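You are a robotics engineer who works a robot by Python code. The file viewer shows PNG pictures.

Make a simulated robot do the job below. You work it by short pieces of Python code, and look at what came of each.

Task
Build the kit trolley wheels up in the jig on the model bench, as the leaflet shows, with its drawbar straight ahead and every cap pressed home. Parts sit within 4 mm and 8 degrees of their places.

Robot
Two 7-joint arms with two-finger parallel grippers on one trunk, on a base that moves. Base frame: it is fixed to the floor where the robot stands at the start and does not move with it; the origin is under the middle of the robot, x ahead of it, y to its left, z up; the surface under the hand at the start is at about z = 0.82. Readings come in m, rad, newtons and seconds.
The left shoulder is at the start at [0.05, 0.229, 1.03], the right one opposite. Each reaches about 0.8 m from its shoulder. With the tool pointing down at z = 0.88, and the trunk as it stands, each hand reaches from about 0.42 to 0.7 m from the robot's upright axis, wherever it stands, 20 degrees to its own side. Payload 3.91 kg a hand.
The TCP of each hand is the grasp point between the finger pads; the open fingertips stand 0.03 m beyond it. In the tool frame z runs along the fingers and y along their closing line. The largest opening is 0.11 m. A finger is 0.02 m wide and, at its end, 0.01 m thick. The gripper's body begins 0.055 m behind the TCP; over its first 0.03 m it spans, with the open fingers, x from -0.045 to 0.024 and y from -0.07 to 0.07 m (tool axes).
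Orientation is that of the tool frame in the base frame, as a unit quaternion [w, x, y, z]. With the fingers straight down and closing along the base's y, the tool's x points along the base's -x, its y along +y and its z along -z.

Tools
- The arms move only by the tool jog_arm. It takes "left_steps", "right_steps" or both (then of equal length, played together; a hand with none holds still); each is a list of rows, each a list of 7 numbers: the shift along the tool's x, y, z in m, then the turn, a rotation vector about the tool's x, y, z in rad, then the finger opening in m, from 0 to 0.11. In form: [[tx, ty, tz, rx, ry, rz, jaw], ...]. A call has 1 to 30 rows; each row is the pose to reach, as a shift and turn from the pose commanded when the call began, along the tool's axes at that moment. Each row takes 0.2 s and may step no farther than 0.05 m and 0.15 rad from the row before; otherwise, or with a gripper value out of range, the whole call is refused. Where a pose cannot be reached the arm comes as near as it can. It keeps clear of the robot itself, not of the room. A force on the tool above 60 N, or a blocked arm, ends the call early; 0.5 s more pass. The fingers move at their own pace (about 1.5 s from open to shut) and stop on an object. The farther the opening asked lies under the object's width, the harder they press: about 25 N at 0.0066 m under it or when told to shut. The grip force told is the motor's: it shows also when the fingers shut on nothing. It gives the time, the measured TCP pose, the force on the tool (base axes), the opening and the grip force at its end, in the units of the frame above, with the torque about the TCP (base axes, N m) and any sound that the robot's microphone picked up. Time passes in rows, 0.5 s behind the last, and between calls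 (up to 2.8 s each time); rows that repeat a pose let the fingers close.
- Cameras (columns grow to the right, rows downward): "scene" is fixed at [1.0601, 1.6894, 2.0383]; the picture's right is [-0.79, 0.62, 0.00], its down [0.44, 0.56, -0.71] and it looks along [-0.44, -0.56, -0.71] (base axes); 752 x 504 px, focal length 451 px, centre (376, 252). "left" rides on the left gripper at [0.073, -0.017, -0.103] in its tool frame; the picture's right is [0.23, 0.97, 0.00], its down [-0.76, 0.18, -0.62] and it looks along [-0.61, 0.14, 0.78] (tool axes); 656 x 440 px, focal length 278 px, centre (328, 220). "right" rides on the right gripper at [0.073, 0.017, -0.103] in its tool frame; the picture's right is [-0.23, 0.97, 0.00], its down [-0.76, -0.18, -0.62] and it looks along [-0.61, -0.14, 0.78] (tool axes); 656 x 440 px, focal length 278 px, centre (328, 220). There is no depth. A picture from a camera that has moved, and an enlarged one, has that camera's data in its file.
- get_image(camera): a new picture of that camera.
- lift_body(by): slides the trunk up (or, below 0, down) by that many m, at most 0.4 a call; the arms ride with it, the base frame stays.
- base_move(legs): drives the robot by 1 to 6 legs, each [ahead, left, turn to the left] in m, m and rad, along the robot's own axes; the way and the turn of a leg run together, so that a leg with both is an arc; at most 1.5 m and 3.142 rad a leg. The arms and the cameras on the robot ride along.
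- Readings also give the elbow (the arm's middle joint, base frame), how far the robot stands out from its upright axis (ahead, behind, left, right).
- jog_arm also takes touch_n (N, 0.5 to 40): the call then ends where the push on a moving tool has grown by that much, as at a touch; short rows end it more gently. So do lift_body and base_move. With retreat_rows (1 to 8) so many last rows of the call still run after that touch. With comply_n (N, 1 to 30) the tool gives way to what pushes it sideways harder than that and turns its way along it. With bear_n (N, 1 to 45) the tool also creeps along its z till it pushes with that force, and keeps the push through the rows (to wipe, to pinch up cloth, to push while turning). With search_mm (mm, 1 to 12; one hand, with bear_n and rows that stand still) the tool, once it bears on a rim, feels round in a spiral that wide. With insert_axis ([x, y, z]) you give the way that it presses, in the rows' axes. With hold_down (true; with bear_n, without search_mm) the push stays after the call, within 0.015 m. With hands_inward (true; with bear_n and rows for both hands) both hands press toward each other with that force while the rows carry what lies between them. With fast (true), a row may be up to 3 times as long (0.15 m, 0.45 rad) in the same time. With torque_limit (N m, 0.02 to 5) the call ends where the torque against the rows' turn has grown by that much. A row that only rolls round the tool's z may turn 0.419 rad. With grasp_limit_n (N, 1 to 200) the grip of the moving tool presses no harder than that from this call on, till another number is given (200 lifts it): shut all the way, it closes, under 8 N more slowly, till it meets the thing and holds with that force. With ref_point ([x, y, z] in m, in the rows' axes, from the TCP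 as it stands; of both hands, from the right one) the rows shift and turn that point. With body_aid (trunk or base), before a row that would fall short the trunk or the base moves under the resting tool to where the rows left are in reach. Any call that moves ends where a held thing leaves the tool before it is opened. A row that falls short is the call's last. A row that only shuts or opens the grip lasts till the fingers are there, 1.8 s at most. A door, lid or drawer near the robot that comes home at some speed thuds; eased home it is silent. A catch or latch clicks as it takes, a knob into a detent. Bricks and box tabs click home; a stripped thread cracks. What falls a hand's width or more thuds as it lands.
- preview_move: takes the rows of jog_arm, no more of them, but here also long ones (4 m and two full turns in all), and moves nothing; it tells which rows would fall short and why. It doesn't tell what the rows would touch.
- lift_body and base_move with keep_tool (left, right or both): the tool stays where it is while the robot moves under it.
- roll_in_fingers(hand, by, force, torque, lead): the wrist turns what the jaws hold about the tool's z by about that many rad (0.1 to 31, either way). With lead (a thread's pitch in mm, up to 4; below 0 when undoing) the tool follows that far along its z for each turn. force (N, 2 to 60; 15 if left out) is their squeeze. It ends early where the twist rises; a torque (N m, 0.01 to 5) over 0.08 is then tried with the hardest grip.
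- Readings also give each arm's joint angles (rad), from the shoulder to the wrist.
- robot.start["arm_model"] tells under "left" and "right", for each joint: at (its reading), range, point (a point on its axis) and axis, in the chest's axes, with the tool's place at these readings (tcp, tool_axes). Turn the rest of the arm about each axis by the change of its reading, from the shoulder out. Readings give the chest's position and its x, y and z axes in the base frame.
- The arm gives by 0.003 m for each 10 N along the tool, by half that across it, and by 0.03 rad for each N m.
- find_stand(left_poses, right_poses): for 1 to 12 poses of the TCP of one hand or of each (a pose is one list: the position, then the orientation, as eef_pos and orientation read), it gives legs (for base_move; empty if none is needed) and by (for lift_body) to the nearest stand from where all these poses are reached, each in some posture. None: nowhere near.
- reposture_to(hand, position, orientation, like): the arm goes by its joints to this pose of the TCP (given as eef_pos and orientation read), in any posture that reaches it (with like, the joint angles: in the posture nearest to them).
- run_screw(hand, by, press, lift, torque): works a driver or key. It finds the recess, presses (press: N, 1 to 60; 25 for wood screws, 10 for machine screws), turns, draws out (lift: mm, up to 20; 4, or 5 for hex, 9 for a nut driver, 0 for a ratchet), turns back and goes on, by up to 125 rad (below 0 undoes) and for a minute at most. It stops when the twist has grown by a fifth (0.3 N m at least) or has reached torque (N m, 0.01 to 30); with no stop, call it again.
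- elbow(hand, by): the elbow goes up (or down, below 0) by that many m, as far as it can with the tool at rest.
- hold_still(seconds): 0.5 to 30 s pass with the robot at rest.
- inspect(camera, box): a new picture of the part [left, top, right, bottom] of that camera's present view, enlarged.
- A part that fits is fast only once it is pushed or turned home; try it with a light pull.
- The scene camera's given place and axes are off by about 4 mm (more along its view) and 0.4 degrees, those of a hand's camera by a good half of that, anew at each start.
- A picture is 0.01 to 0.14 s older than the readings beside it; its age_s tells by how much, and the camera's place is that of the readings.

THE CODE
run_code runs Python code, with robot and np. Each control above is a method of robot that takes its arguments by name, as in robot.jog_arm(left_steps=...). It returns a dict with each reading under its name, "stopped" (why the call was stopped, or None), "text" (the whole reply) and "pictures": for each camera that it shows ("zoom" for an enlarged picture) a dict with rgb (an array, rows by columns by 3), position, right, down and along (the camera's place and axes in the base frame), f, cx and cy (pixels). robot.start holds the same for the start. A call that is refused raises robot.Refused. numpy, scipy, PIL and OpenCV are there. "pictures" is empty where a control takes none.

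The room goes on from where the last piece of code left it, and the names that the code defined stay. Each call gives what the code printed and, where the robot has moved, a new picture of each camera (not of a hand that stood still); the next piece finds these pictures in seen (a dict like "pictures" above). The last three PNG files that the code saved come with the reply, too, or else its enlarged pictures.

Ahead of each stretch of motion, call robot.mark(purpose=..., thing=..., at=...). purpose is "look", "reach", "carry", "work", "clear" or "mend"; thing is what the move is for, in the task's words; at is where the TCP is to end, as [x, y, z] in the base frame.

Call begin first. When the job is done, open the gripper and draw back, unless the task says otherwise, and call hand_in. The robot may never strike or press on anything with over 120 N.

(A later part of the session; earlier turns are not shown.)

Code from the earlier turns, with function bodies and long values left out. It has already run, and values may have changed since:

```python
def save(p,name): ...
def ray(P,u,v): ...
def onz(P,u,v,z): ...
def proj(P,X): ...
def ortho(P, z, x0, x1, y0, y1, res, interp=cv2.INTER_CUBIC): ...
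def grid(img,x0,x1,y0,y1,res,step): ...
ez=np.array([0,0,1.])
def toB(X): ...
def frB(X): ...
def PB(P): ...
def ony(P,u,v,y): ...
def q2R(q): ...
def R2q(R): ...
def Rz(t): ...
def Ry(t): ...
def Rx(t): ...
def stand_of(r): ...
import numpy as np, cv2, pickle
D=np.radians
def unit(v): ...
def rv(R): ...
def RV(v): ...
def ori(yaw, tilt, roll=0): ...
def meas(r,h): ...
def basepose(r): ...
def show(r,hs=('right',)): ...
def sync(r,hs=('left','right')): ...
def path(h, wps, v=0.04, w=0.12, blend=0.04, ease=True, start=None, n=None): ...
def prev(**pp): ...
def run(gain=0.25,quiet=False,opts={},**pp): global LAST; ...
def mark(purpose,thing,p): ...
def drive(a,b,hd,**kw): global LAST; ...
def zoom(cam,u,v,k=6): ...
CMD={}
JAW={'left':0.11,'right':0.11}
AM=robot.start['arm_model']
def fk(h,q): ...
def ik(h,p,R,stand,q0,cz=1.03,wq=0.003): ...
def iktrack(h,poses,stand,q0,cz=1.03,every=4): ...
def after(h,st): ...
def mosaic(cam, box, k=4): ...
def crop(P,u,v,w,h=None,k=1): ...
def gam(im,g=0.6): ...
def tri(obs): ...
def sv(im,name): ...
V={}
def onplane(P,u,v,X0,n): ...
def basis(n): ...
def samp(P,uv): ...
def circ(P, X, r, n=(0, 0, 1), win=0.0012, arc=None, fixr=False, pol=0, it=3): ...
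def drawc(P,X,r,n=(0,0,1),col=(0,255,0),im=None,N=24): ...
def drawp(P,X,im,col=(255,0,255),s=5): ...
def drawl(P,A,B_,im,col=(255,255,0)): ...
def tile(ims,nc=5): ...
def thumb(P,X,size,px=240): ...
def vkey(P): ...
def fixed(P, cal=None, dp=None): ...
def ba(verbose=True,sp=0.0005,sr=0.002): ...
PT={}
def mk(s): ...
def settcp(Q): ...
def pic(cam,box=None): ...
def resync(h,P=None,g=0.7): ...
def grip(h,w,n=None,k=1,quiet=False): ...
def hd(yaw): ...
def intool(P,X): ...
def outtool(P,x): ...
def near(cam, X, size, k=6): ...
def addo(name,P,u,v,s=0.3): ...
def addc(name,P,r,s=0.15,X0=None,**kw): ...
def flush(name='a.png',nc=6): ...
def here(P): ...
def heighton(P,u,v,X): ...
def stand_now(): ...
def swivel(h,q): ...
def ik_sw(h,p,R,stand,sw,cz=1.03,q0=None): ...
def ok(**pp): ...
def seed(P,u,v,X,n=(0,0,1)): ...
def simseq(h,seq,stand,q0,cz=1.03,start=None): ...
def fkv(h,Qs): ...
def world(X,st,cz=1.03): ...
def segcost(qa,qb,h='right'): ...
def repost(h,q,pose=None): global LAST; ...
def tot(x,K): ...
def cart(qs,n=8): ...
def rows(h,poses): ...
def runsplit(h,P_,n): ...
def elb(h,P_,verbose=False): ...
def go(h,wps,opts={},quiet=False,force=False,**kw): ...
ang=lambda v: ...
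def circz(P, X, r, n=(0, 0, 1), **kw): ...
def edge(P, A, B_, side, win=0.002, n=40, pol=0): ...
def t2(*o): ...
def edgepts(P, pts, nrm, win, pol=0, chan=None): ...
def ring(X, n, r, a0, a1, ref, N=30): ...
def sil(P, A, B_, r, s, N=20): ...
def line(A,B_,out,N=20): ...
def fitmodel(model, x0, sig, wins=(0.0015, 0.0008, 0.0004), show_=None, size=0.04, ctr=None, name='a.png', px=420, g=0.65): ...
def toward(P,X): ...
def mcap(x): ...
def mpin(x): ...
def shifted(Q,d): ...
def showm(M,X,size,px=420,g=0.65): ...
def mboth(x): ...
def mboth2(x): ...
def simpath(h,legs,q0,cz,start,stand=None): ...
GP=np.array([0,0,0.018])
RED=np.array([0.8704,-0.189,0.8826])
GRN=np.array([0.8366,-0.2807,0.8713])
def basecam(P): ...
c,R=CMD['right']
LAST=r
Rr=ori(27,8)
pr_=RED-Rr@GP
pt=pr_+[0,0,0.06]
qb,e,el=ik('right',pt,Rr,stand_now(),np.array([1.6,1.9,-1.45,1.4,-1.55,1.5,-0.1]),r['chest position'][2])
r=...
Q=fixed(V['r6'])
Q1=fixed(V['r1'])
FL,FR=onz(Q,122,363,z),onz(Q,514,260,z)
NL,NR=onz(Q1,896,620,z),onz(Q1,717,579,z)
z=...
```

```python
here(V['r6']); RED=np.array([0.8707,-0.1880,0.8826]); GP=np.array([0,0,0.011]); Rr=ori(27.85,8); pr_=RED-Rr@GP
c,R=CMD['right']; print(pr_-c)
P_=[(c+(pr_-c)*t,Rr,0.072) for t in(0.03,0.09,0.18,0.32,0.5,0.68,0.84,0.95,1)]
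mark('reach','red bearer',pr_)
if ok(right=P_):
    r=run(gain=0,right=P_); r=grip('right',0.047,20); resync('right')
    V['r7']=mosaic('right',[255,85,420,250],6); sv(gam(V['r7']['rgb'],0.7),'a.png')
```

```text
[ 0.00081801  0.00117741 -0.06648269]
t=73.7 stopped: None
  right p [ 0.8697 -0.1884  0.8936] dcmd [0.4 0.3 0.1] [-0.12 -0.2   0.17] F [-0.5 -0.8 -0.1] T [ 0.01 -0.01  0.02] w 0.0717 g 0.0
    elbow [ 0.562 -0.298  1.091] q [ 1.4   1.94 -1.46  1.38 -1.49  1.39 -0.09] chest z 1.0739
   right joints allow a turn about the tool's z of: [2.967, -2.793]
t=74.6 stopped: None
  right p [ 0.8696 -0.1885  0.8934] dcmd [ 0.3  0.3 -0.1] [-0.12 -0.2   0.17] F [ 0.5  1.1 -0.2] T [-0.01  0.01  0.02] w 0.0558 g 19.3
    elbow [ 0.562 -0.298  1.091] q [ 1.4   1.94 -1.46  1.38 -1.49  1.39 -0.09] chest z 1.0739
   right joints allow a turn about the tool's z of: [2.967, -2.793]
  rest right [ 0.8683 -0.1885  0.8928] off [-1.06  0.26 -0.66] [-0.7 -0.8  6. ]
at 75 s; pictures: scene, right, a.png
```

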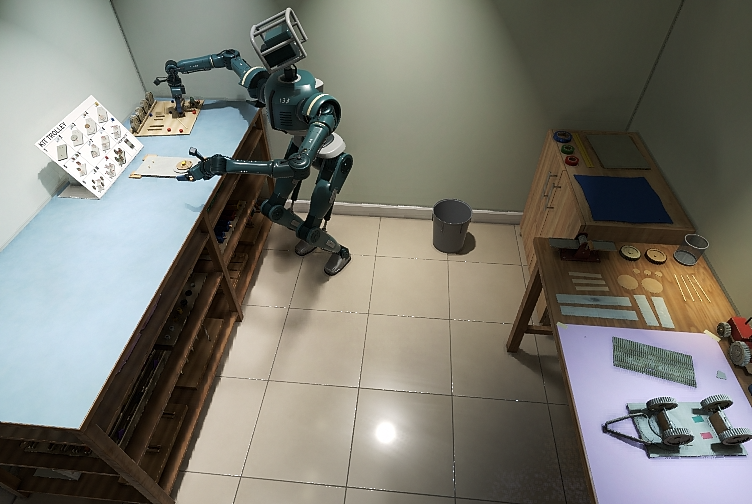

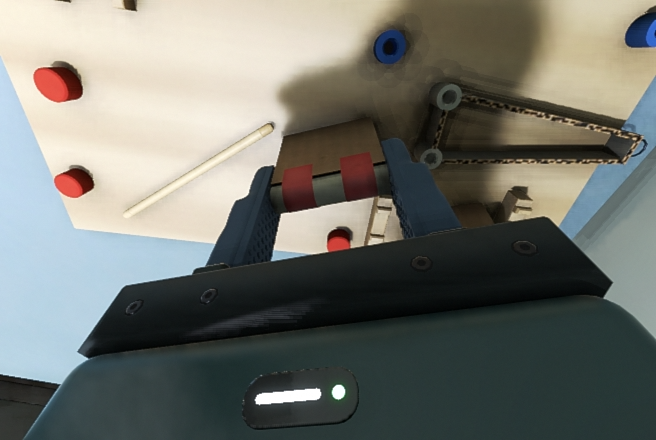

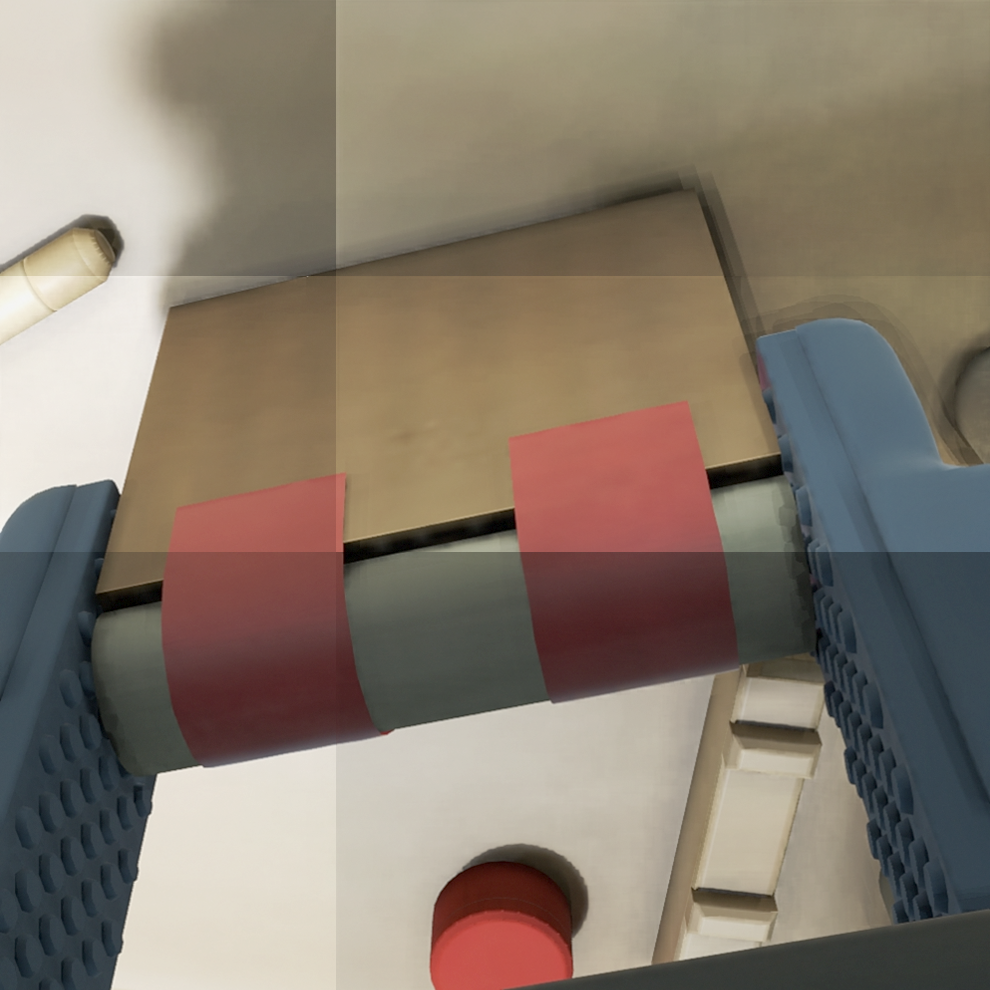

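```python
def gate(h,P_):
    q=np.array(LAST[h+'_joint angles']); st_=stand_now(); cz=LAST['chest position'][2]; E=[]; lo,hi=np.array(AM[h]['range']).T; mg=9; w=0
    for p,R,j in P_:
        q,e,el=ik(h,p,R,st_,q,cz); E.append(el); mg=min(mg,np.min(np.minimum(q-lo,hi-q))); w=max(w,e)
    E=np.array(E); print('  model',h,'rows',len(P_),'elbow min b %.3f min z %.2f'%(E[:,1].min(),E[:,2].min()),'margin %.2f err %.4f'%(mg,w),np.round(q,2))
    return E[:,1].min()>-0.316 and E[:,2].min()>0.915 and mg>0.025 and q[0]>0.5
elb=gate
Q=fixed(V['r7']); a,b=onz(Q,169,307,0.828),onz(Q,696,193,0.828); L=np.linalg.norm(a-b); yw=ang(a-b)-90; print(a,b,L,yw,ang(Q['tcp'][1][:,1])+90)
k=0.056/L; a=Q['position']+(a-Q['position'])*k; b=Q['position']+(b-Q['position'])*k
base=(a+b)/2-0.018*hd(yw)-[0,0,0.0012]; HB=intool(Q,base); HR=Q['tcp'][1].T@Rz(D(yw)); print(base,HB)
REAR=np.array([0.8229,0.2873,0.8305]); Rp=Rz(D(-0.3))@HR.T; ph=REAR+[0,0,0.020]-Rp@HB
c=CMD['right'][0]; mark('carry','red bearer',ph-[0,0,0.02])
r=go('right',[(c+[0,0,0.04],None),([0.835,0.05,0.945],None),(ph+[0,-0.02,0.022],Rp),(ph,Rp)],blend=0.025); resync('right')
V['r8']=mosaic('right',[170,20,500,250],4); sv(gam(V['r8']['rgb'],0.8),'a.png')
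V['l9']=mosaic('left',[320,0,429,73],6); sv(cv2.resize(gam(V['l9']['rgb'],0.6),None,fx=1.6,fy=1.6,interpolation=cv2.INTER_CUBIC),'b.png')
```

```text
[ 0.87241601 -0.15445029  0.828     ] [ 0.89824561 -0.20439199  0.828     ] 0.05622581221214974 27.347784253006424 28.1924096367239
[ 0.86950293 -0.18767563  0.82751786] [-0.00768142 -0.00017607  0.06487384]
  model right rows 16 elbow min b -0.298 min z 1.06 margin 0.28 err 0.0000 [ 1.49  0.79 -1.3   1.07 -1.86  1.68  1.19]
t=78.3 stopped: None
  right p [0.8216 0.2886 0.9172] dcmd [0.1 1.4 1.4] [ 0.24 -0.29 -0.35] F [ 0.7 -0.  -0.6] T [ 0.    0.03 -0.01] w 0.0558 g 19.6
    elbow [0.672 0.015 1.055] q [ 1.43  0.79 -1.22  1.08 -1.92  1.69  1.19] chest z 1.0812
   right joints allow a turn about the tool's z of: [1.745, -4.189]
  rest right [0.8224 0.2885 0.9169] off [0.97 1.37 1.05] [ 4.9  0.8 -0.6]
at 78 s; pictures: scene, right, a.png, b.png
```

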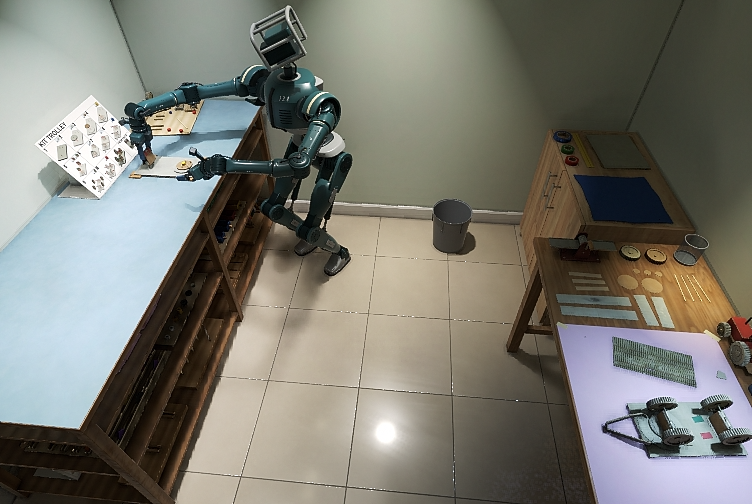

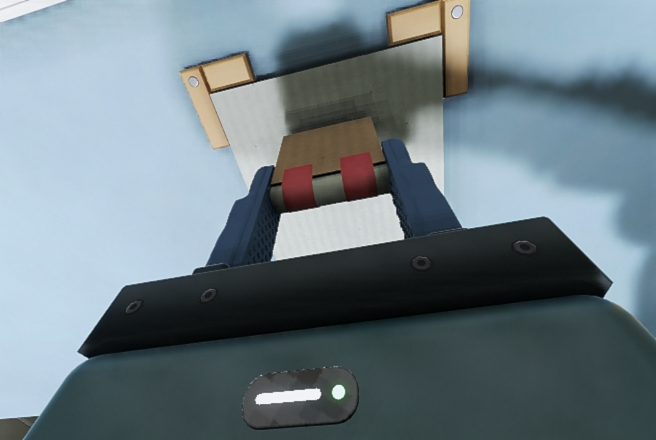

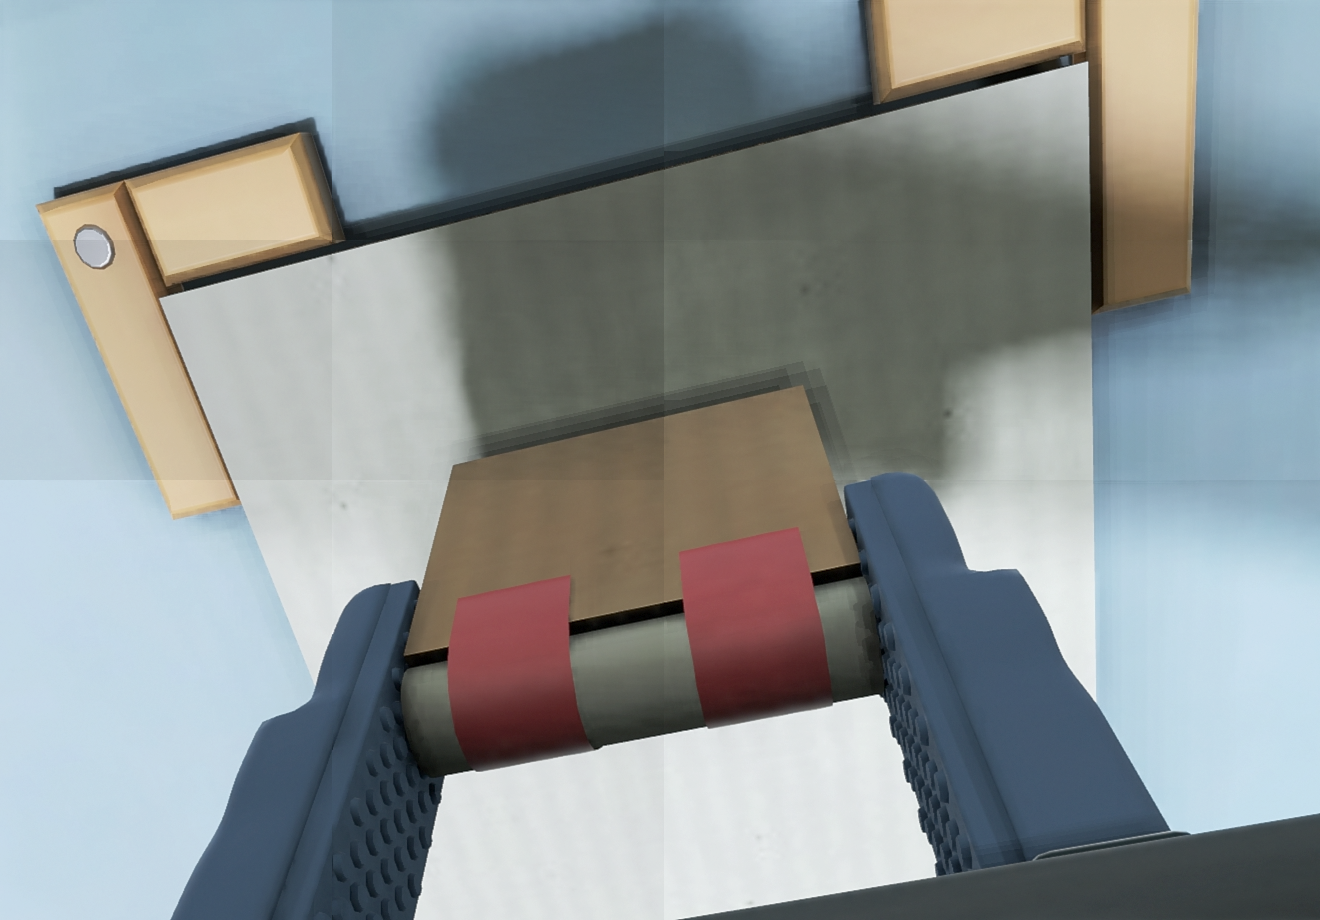

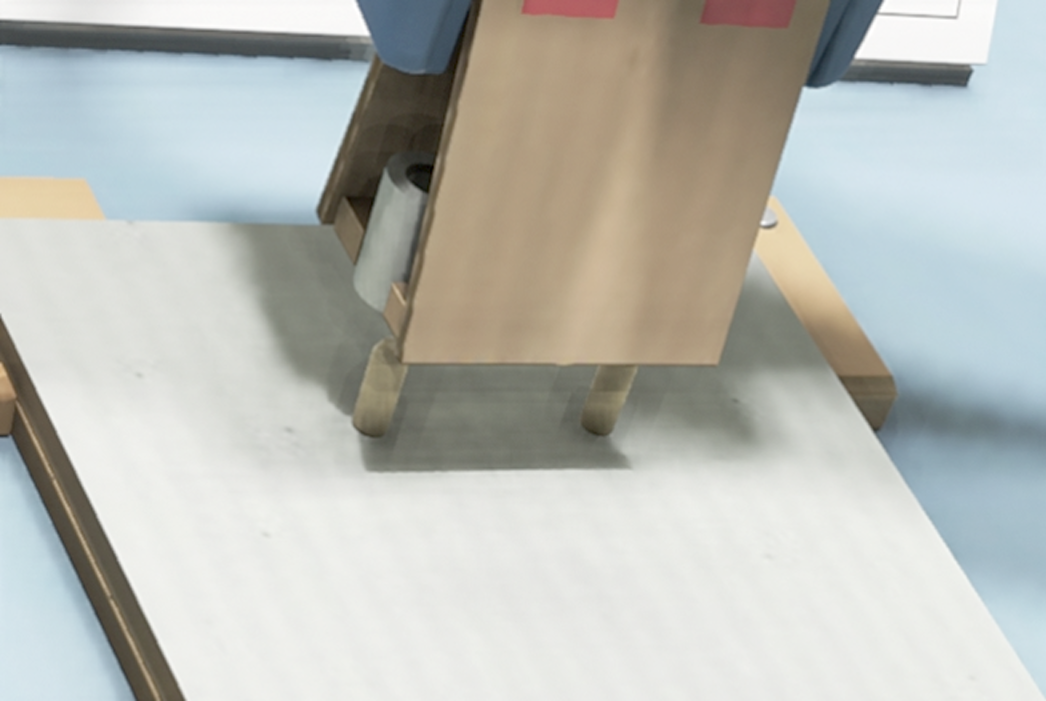

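```python
def seg(Q,uv1,uv2,z,L):
    a,b=onz(Q,*uv1,z),onz(Q,*uv2,z); k=L/np.linalg.norm(a-b)
    a=Q['position']+(a-Q['position'])*k; b=Q['position']+(b-Q['position'])*k
    return (a+b)/2,ang(a-b)-90
Q=here(V['r8']); QL=fixed(V['l9'])
m,yp=seg(Q,(160,297),(1087,62),0.8305,0.1502); pins_c=m-0.0513*hd(yp); print(m,yp,pins_c)
mb,yb=seg(Q,(453,465),(803,386),0.852,0.056); bc=mb-0.018*hd(yb); print(mb,yb,bc,outtool(Q,HB))
print('left cam pins',onz(QL,371/1.6,425/1.6,0.8305),onz(QL,599/1.6,424/1.6,0.8305),'bearer near',seg(QL,(402/1.6,362/1.6),(720/1.6,364/1.6),0.852,0.056))
d=pins_c-outtool(Q,HB); print(d,yp-yb)
```

```text
[0.87422628 0.28724161 0.83069846] -0.03688542570135667 [0.82292629 0.28727464 0.83069846]
[0.841926   0.28896446 0.85239173] 0.2140931788154603 [0.82392612 0.2888972  0.85239173] [0.82381829 0.28899382 0.85154571]
left cam pins [0.82549403 0.30683248 0.8305    ] [0.82519854 0.26440757 0.8305    ] bearer near (array([0.80655326, 0.28861032, 0.85259863]), np.float64(-0.5840082280427907))
[-0.000892   -0.00171918 -0.02084724] -0.25097860451681697
at 78 s; pictures: none, as the robot has not moved
```

```python
c,R=CMD['right']; dd=np.array([-0.0007,-0.0019,0]); mark('carry','red bearer',c+dd+[0,0,-0.021])
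P_=[(c+dd+[0,0,-z],R,JAW['right']) for z in(0.002,0.004,0.0055,0.007,0.009,0.012,0.015,0.018,0.020,0.022,0.0235)]
r=run(gain=0,right=P_,opts={'touch_n':5}); resync('right'); print(c-CMD['right'][0])
V['l10']=mosaic('left',[320,0,429,73],6); sv(gam(V['l10']['rgb'],0.6),'b.png')
```

```text
t=80.7 stopped: None
  right p [0.8216 0.2859 0.8971] dcmd [-0.1 -0.8  3.7] [-0.13 -0.12 -0.17] F [0.2 1.1 4.6] T [-0.15  0.05 -0.02] w 0.0558 g 20.1
    elbow [0.671 0.01  1.048] q [ 1.39  0.8  -1.22  1.09 -1.92  1.66  1.19] chest z 1.0812
   right joints allow a turn about the tool's z of: [1.92, -4.189] | heard: snap
  rest right [0.8216 0.2859 0.8964] off [-0.11 -0.72  3.  ] [-2.  -1.1  0.2]
[0.00077785 0.00240221 0.02139757]
at 81 s; pictures: scene, right, b.png
```

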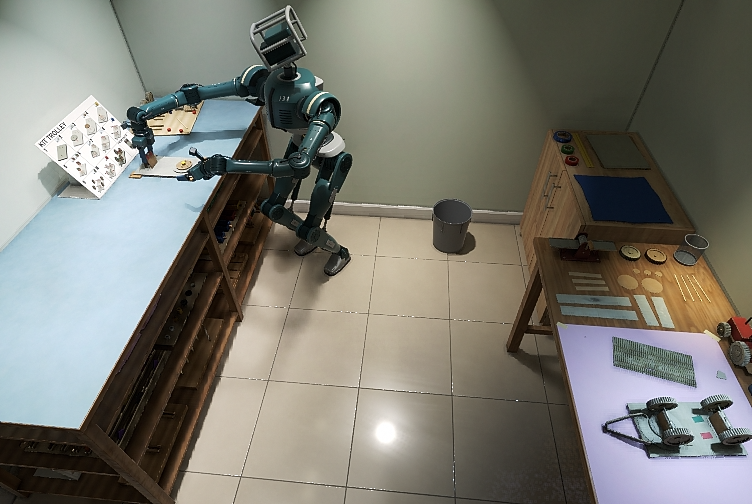

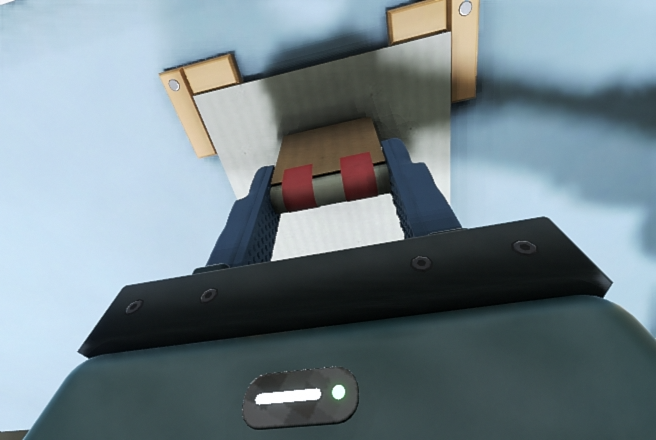

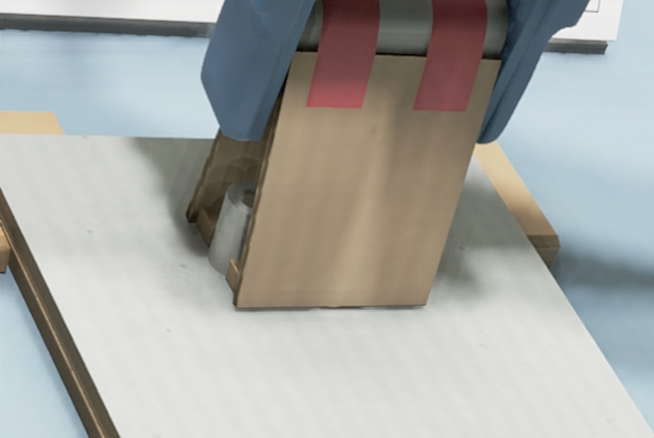

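```python
c,R=CMD['right']; mark('clear','red bearer',c+[0,0,0.045])
r=run(gain=0,quiet=True,right=[(c+[0,0,0.0015],R,0.072)]*2)
Rg_=ori(23.6,-4); pg_=GRN-Rg_@GP; mark('reach','green bearer',pg_)
r=go('right',[(c+[0,0,0.045],None),([0.84,0.0,0.955],ori(12,0)),(pg_+[0,0.02,0.055],Rg_),(pg_+[0,0,0.04],Rg_)],blend=0.025); resync('right')
V['r9']=mosaic('right',[240,60,430,235],6); sv(gam(V['r9']['rgb'],0.7),'a.png')
```

```text
model right rows 18 elbow min b -0.305 min z 1.05 margin 0.23 err 0.0000 [ 1.34  1.98 -1.39  1.18 -1.49  1.64 -0.25]
t=85.3 stopped: None
  right p [ 0.8358 -0.2826  0.9202] dcmd [-1.5 -2.2 -2.1] [0.13 0.44 0.04] F [ 0.6 -0.2 -0.3] T [ 0.01 -0.    0.02] w 0.0718 g 0.0
    elbow [ 0.55  -0.306  1.116] q [ 1.27  2.   -1.37  1.19 -1.45  1.62 -0.25] chest z 1.0777
   right joints allow a turn about the tool's z of: [3.142, -2.618]
  rest right [ 0.8358 -0.2813  0.9203] off [-1.51 -0.89 -1.97] [1.6 7.5 0.4]
at 85 s; pictures: scene, right, a.png
```

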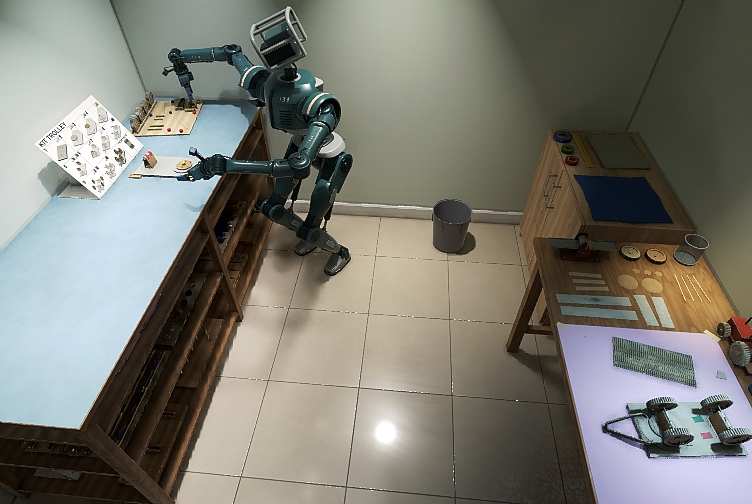

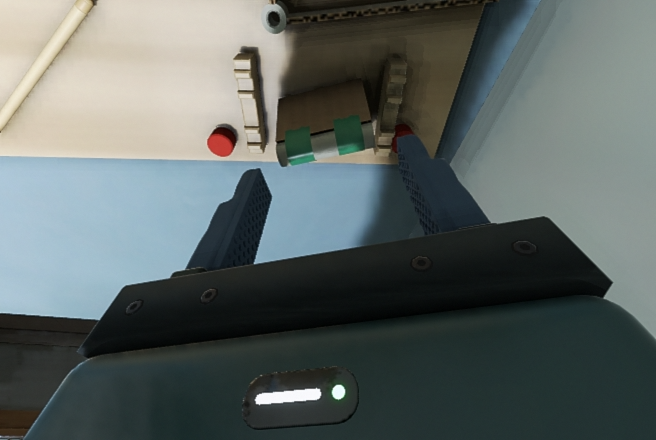

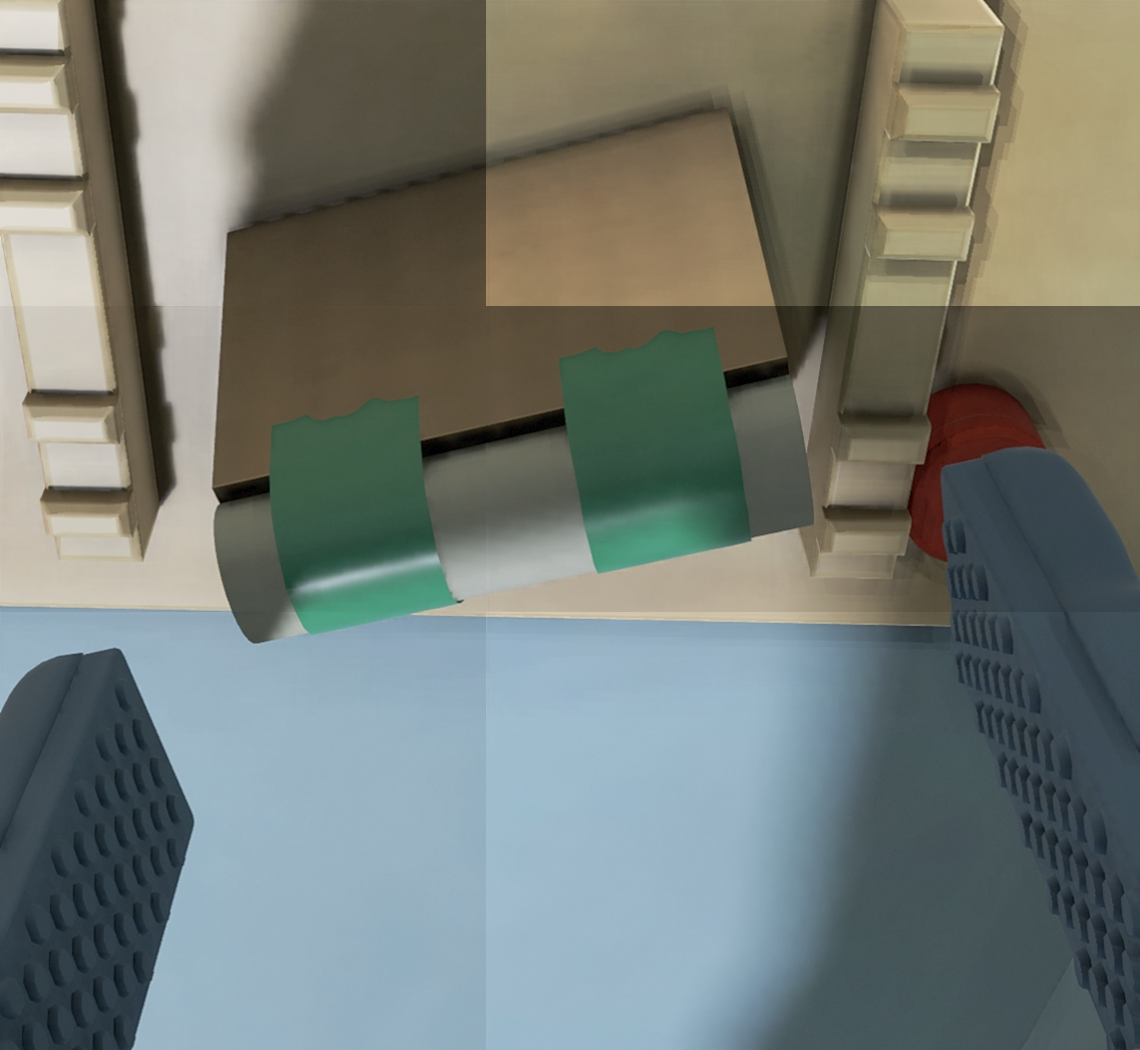

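```python
Q=here(V['r9']); m,yw=seg(Q,(227,233),(729,109),0.828,0.056); mt,yt=seg(Q,(213,488),(787,357),0.87,0.056); print(m,yw,mt,yt,m-0.018*hd(yw),mt-0.0079*hd(yt))
Q1=fixed(V['r1']); print('near edge',seg(Q1,(689,319),(477,245),0.828,0.056))
G_=(m-0.018*hd(yw)); GRN2=np.array([G_[0],G_[1],m[2]+0.043]); assert np.linalg.norm(GRN2-GRN)<0.005
Rg_=ori((yw+yt)/2,-4); pg_=GRN2-Rg_@GP
r=go('right',[(pg_,Rg_)],v=0.014); r=grip('right',0.047,20); resync('right')
V['r10']=mosaic('right',[255,85,420,250],6); sv(gam(V['r10']['rgb'],0.7),'a.png')
V['l11']=mosaic('left',[365,75,474,148],6); sv(V['l11'],'b.png')
```

```text
[ 0.85425421 -0.27182634  0.82936172] 23.372467931502825 [ 0.84499942 -0.27575099  0.86936745] 23.606077666019218 [ 0.83773119 -0.27896707  0.82936172] [ 0.83776049 -0.27891451  0.86936745]
near edge (array([ 0.82062735, -0.28801969,  0.82820946]), np.float64(23.40791882292919))
t=86.8 stopped: None
  right p [ 0.8391 -0.2796  0.8835] dcmd [ 0.7 -1.   0.2] [-0.   -0.19  0.05] F [-0.6  0.3  0.2] T [0.   0.04 0.03] w 0.0718 g 0.0
    elbow [ 0.557 -0.302  1.111] q [ 1.28  1.98 -1.49  1.19 -1.41  1.51 -0.25] chest z 1.0777
   right joints allow a turn about the tool's z of: [3.142, -2.618]
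t=87.7 stopped: None
  right p [ 0.8393 -0.2795  0.8836] dcmd [ 0.8 -0.8  0.3] [ 0.09 -0.13  0.05] F [-0.   0.6 -0.3] T [0. 0. 0.] w 0.0561 g 20.1
    elbow [ 0.557 -0.302  1.111] q [ 1.28  1.98 -1.49  1.19 -1.41  1.51 -0.25] chest z 1.0777
   right joints allow a turn about the tool's z of: [3.142, -2.618]
  rest right [ 0.8396 -0.2795  0.8844] off [ 1.19 -0.85  1.05] [ 1.9 -2.7  3.3]
at 88 s; pictures: scene, right, a.png, b.png
```

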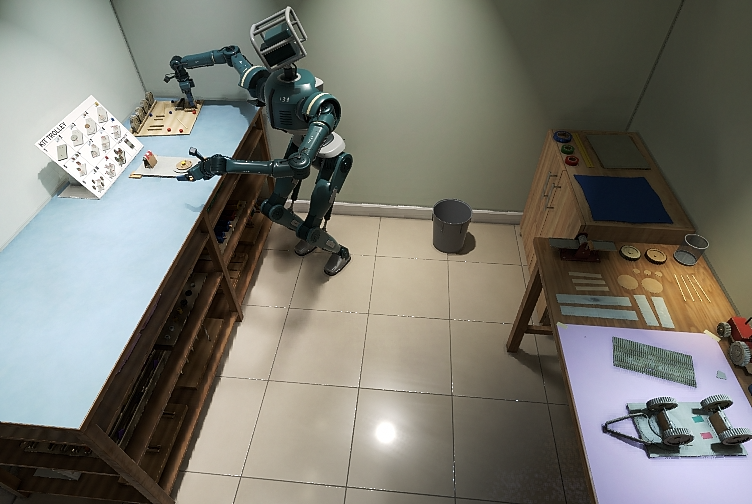

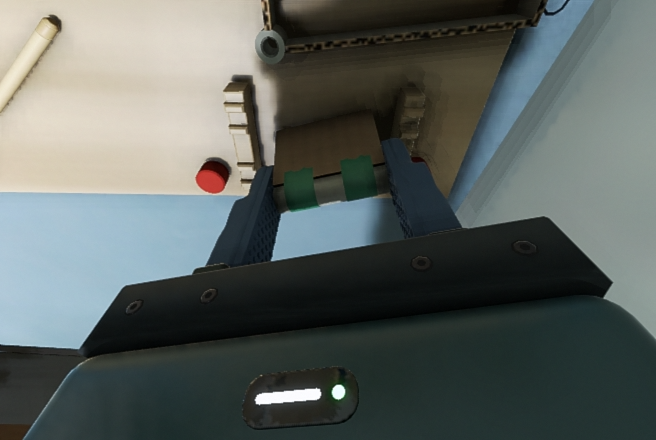

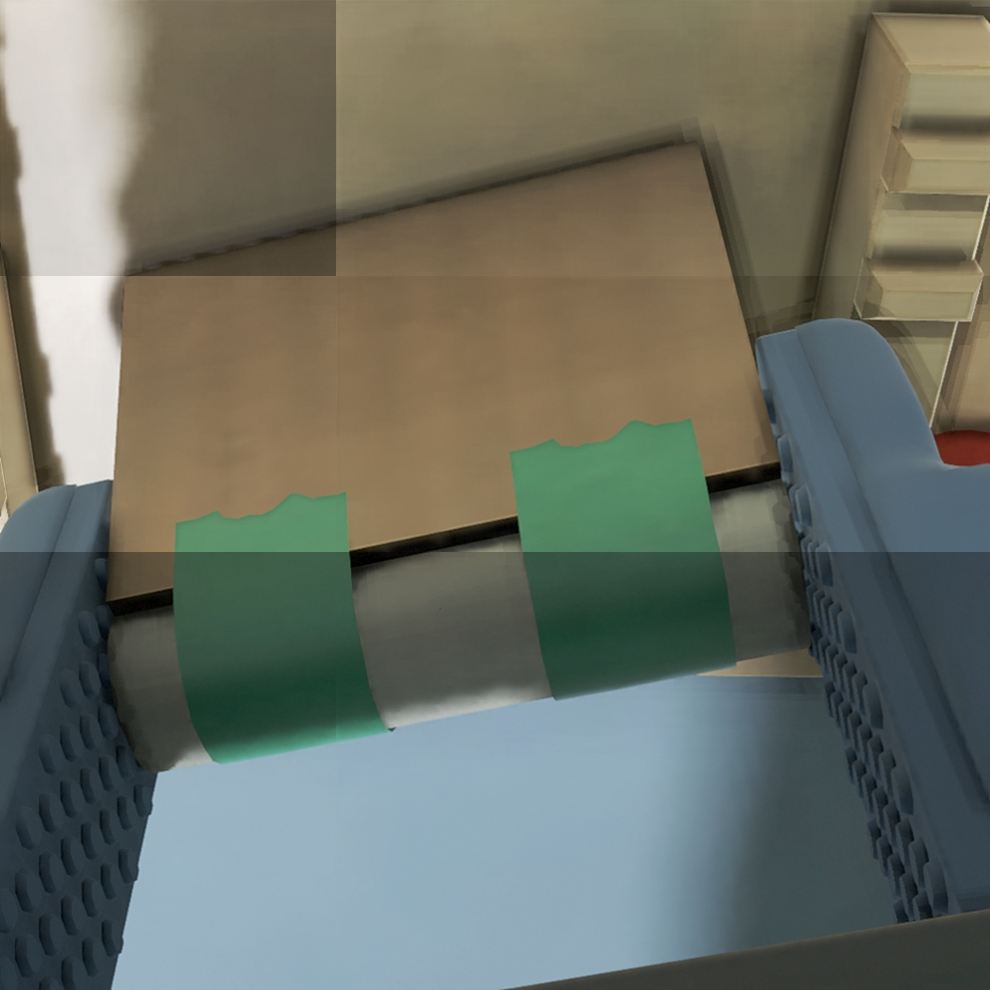

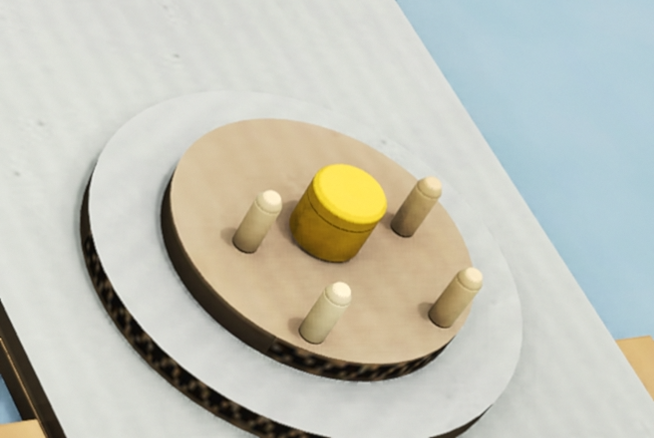

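```python
Q=fixed(V['r10']); m,yw=seg(Q,(124,277),(700,142),0.828,0.056); print(m,yw,ang(Q['tcp'][1][:,1])+90)
base=m-0.018*hd(yw)-[0,0,0.0012]; HB=intool(Q,base); HR=Q['tcp'][1].T@Rz(D(yw)); print(base,HB)
QL=fixed(V['l11']); tp={n:onz(QL,*uv,0.856) for n,uv in {'bpL':(270,199),'bpR':(430,185),'dpL':(340,291),'dpR':(472,274)}.items()}; print(tp)
print(ang(tp['bpL']-tp['bpR'])-90,ang(tp['dpL']-tp['dpR'])-90,ang(tp['bpL']+tp['bpR']-tp['dpL']-tp['dpR']))
FRONT=np.array([0.6628,0.2871,0.843]); Rp=Rz(D(-0.2))@HR.T; ph=FRONT+[0,0,0.020]-Rp@HB
c=CMD['right'][0]; mark('carry','green bearer',ph-[0,0,0.02])
r=go('right',[(c+[0,0,0.04],None),([0.76,0.03,0.94],None),(ph+[0.005,-0.02,0.022],Rp),(ph,Rp)],blend=0.025); resync('right')
V['r11']=mosaic('right',[200,20,470,250],4); sv(gam(V['r11']['rgb'],0.8),'a.png')
V['l12']=mosaic('left',[365,65,474,138],6); sv(cv2.resize(gam(V['l12']['rgb'],0.6),None,fx=1.6,fy=1.6,interpolation=cv2.INTER_CUBIC),'b.png')
```

```text
[ 0.85390647 -0.27337387  0.82997887] 23.595743378261005 23.67661278409973
[ 0.83741141 -0.28057893  0.82877887] [0.00125304 0.0001208  0.05564312]
{'bpL': array([0.66427926, 0.30785883, 0.856     ]), 'bpR': array([0.66382397, 0.26619382, 0.856     ]), 'dpL': array([0.63822076, 0.30388063, 0.856     ]), 'dpR': array([0.63850199, 0.26957245, 0.856     ])}
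-0.6260727795324357 0.4696480063125108 0.668575928958573
  model right rows 19 elbow min b -0.305 min z 1.04 margin 0.17 err 0.0000 [ 1.38  0.86 -1.2   1.57 -1.63  1.79  1.65]
t=92.1 stopped: None
  right p [0.6671 0.2898 0.916 ] dcmd [ 1.8  2.6 -2.6] [-0.37 -0.49 -0.18] F [ 0.1  1.3 -0.3] T [ 0.02 -0.01  0.  ] w 0.0557 g 19.7
    elbow [ 0.68  -0.004  1.05 ] q [ 1.42  0.86 -1.26  1.56 -1.61  1.77  1.65] chest z 1.0764
   right joints allow a turn about the tool's z of: [1.396, -4.538]
  rest right [0.6677 0.2897 0.9153] off [ 2.45  2.56 -3.35] [-7.2 -6.4 -4.8]
at 92 s; pictures: scene, right, a.png, b.png
```

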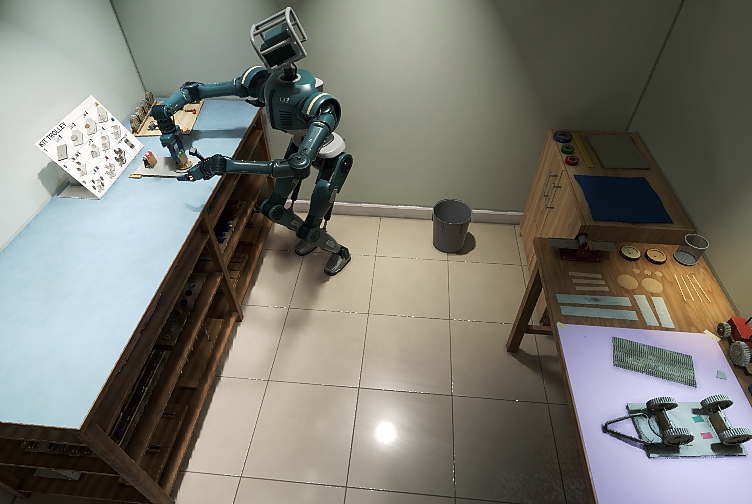

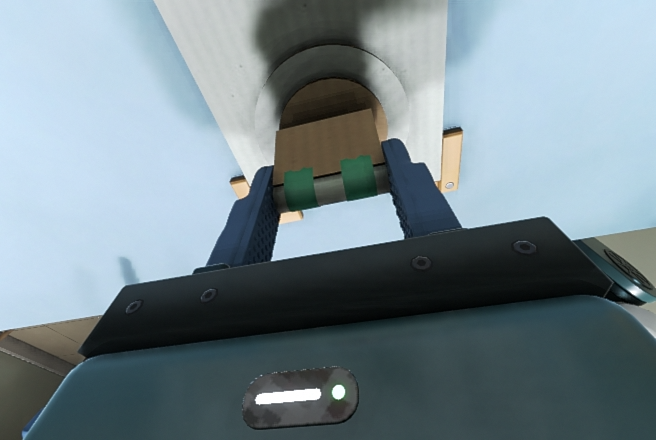

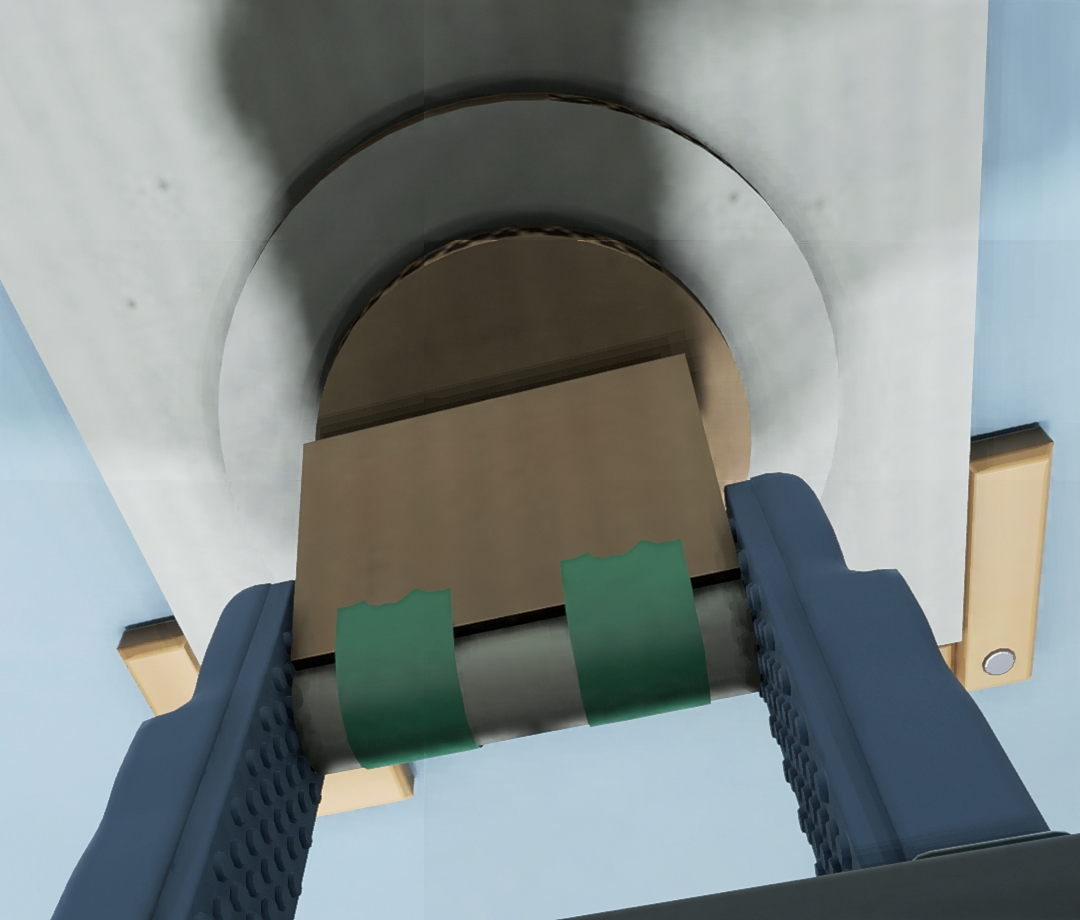

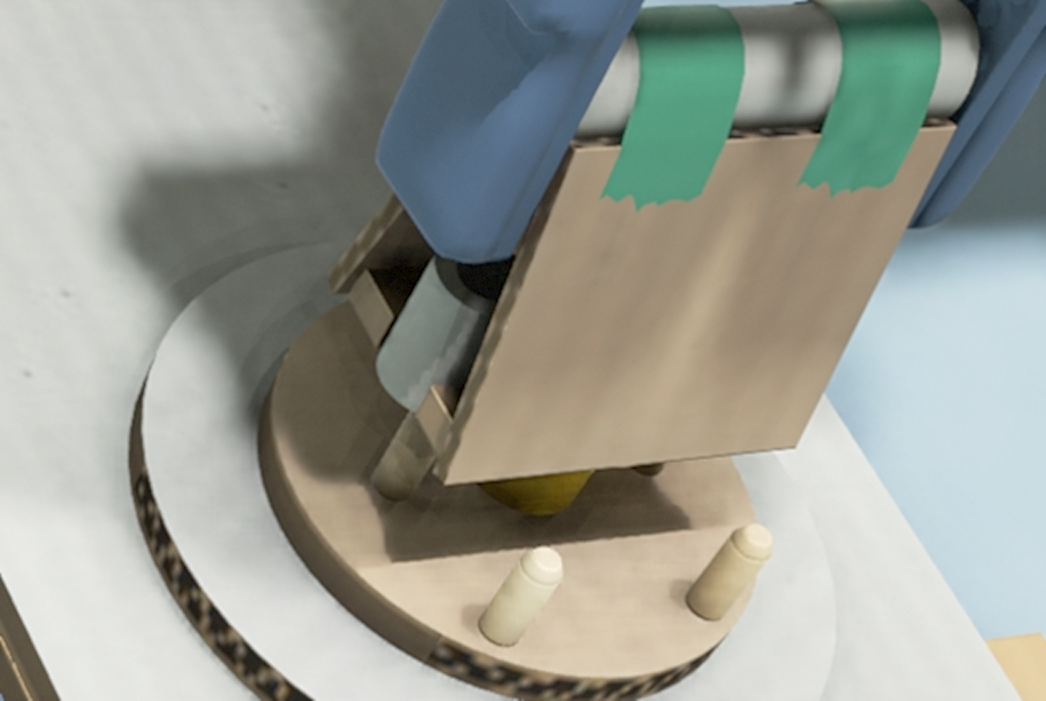

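```python
QR=here(V['r11']); QL=fixed(V['l12']); RBr=QR['tcp'][1]@HR
def mbear(x):
    R_=shifted(QR,x[3:6]); K=x[:3]; Bc=outtool(R_,HB)+x[6:9]; hw=x[9]; W=lambda a,b,z:Bc+RBr@np.array([a,b,z]); X_,Y_,Z_=RBr.T
    return [(R_,line(W(hw,-0.025,0.0012),W(hw,0.025,0.0012),X_),{}),(R_,line(W(hw-0.001,0.028,0.005),W(0.012,0.028,0.025),Y_),{}),(R_,line(W(hw-0.001,-0.028,0.005),W(0.012,-0.028,0.025),-Y_),{}),
      (QL,line(W(-hw,-0.025,0.0012),W(-hw,0.025,0.0012),-X_),{}),(QL,line(W(-hw+0.001,-0.028,0.005),W(-0.0115,-0.028,0.027),-Y_),{}),
      (R_,ring(K,ez,0.0361,-85,-45,toward(R_,K)),{}),(R_,ring(K,ez,0.0361,-40,80,toward(R_,K)),{}),(R_,ring(K-[0,0,0.006],ez,0.0521,-95,-50,toward(R_,K)),{}),(R_,ring(K-[0,0,0.006],ez,0.0521,50,95,toward(R_,K)),{}),
      (QL,ring(K,ez,0.0361,-130,-90,toward(QL,K)),{}),(QL,ring(K,ez,0.0361,-70,70,toward(QL,K)),{})]
x=fitmodel(mbear,np.r_[FRONT,np.zeros(6),0.018],[0.0005]*3+[0.001]*3+[0.0005]*3+[0.0004],wins=(0.0015,0.001,0.0006,0.0004))
Bc=outtool(shifted(QR,x[3:6]),HB)+x[6:9]; showm(mbear(x),Bc,0.11,600); flush(nc=2); print((x[:3]-Bc)*1000, np.degrees(rv(RBr)))
```

```text
fit [ 0.6635  0.2869  0.8439  0.0003 -0.      0.0013 -0.0003  0.0001 -0.0007  0.0182] sd*1e3 [0.22 0.22 0.24 0.22 0.22 0.24 0.07 0.03 0.16 0.09] res [0.05 0.04 0.03 0.04 0.08 0.21 0.18 0.25 0.06 0.11 0.08]
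[ -2.12304317  -2.4660421  -16.26166959] [-0.41088768 -0.36733391 -0.47778505]
at 92 s; pictures: a.png
```

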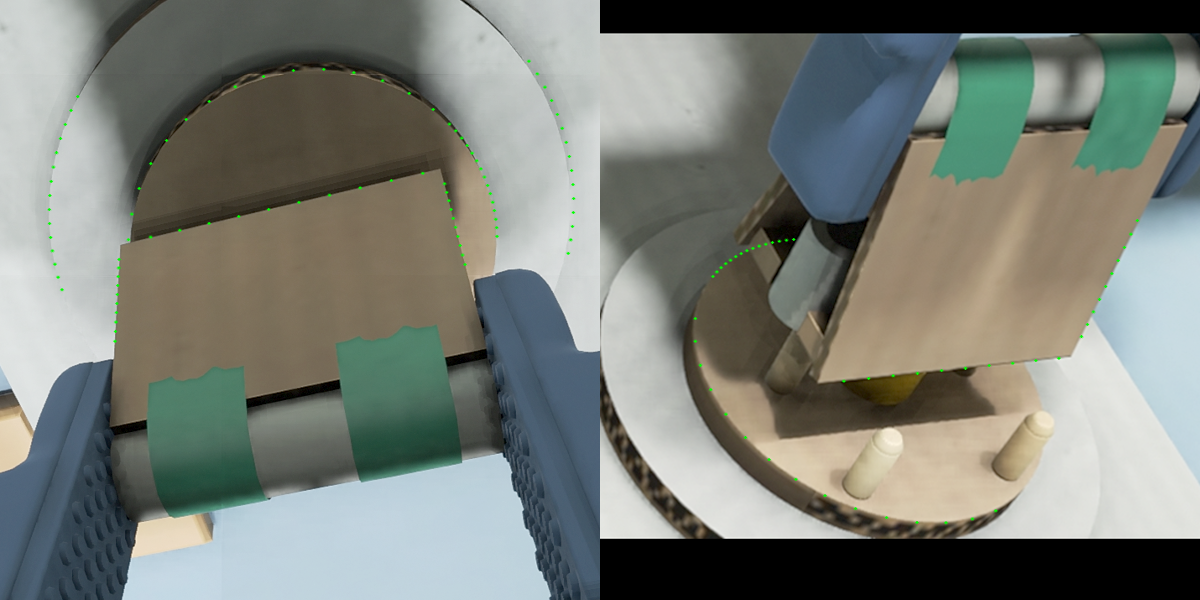

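```python
c,R=CMD['right']; dR=Rz(D(-0.15))@RBr.T; B0=outtool(QR,HB); dd=np.r_[(x[:3]-Bc)[:2],0]; R2=dR@R; c2=B0+dd+dR@(c-B0)
mark('carry','green bearer',c2+[0,0,-0.0163])
P_=[(c2+[0,0,-z],R2,JAW['right']) for z in(0.0005,0.001,0.002,0.004,0.007,0.010,0.013,0.015,0.017,0.0185,0.020)]
r=run(gain=0,right=P_,opts={'touch_n':7}); resync('right'); print(c-CMD['right'][0])
V['l13']=mosaic('left',[365,65,474,138],6); sv(gam(V['l13']['rgb'],0.6),'b.png')
```

```text
t=94.4 stopped: None
  right p [0.6663 0.2859 0.8995] dcmd [ 0.4 -1.   4.3] [0.15 0.08 0.12] F [-0.5  1.3  5.9] T [-0.12 -0.02  0.03] w 0.0557 g 19.6
    elbow [ 0.678 -0.011  1.043] q [ 1.38  0.88 -1.26  1.58 -1.62  1.73  1.64] chest z 1.0765
   right joints allow a turn about the tool's z of: [1.222, -4.538] | heard: snap
  rest right [0.6661 0.2857 0.8994] off [ 0.18 -1.14  4.13] [3.9 0.2 4.2]
[0.00164586 0.00365112 0.01712489]
at 94 s; pictures: scene, right, b.png
```

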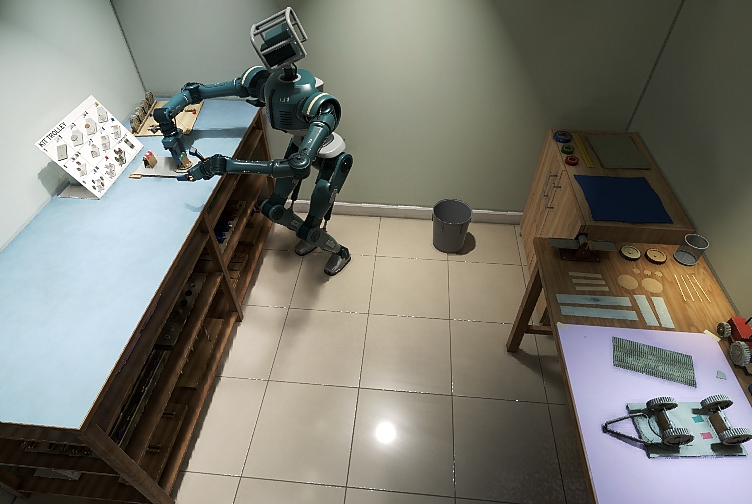

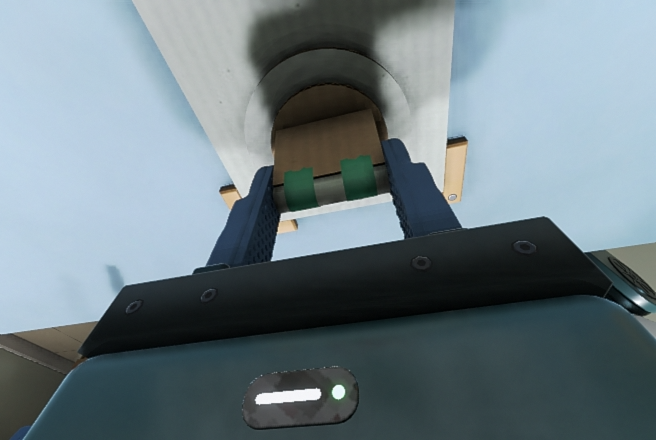

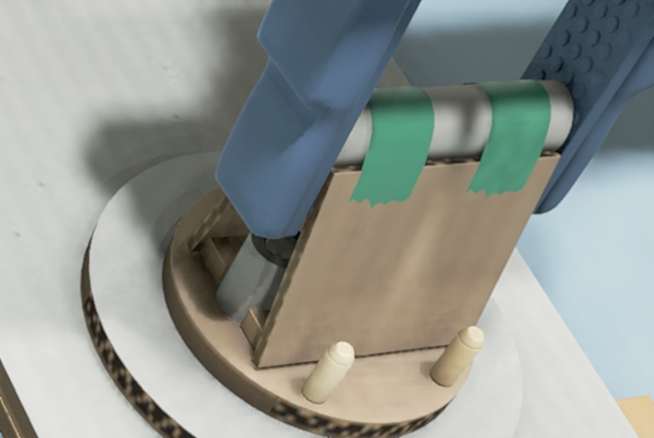

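```python
c,R=CMD['right']; mark('clear','green bearer',c+[0,0,0.045])
r=run(gain=0,quiet=True,right=[(c+[0,0,0.0015],R,0.072)]*2)
DB=(PT['dbR']+PT['dbF'])/2; ydb=ang(PT['dbR']-PT['dbF'])+90; print(DB,ydb)
Rd=ori(ydb,8); TIP=np.array([0,0,0.03]); pd=np.r_[DB[:2],0.8265+0.0055]-0.004*hd(ydb)-Rd@TIP
mark('reach','drawbar',pd)
r=go('right',[(c+[0,0,0.045],None),([0.77,0.03,0.945],ori(45,2),0.06),(pd+[-0.01,0.025,0.055],ori(ydb-5,8)),(pd+[0,0,0.035],Rd)],blend=0.025); resync('right')
V['r12']=mosaic('right',[240,60,430,250],6); sv(gam(V['r12']['rgb'],0.7),'a.png')
V['l14']=mosaic('left',[330,0,510,185],5); sv(V['l14'],'b.png')
```

```text
[ 0.9051119  -0.24186917  0.84349638] 99.68181679710415
  model right rows 19 elbow min b -0.283 min z 1.05 margin 0.19 err 0.0000 [ 1.39  1.71 -1.41  0.72 -1.4   1.6  -1.76]
t=99.4 stopped: None
  right p [ 0.9056 -0.2527  0.8942] dcmd [-0.9 -2.8 -2.5] [ 0.06  0.34 -0.07] F [ 0.7  0.8 -0.5] T [0.   0.   0.01] w 0.0598 g 0.1
    elbow [ 0.613 -0.247  1.082] q [ 1.26  1.72 -1.32  0.73 -1.36  1.6  -1.76] chest z 1.0711
   right joints allow a turn about the tool's z of: [4.712, -1.222]
  rest right [ 0.9046 -0.251   0.8951] off [-1.92 -1.08 -1.61] [-1.5  6.2  0.2]
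at 99 s; pictures: scene, right, a.png, b.png
```

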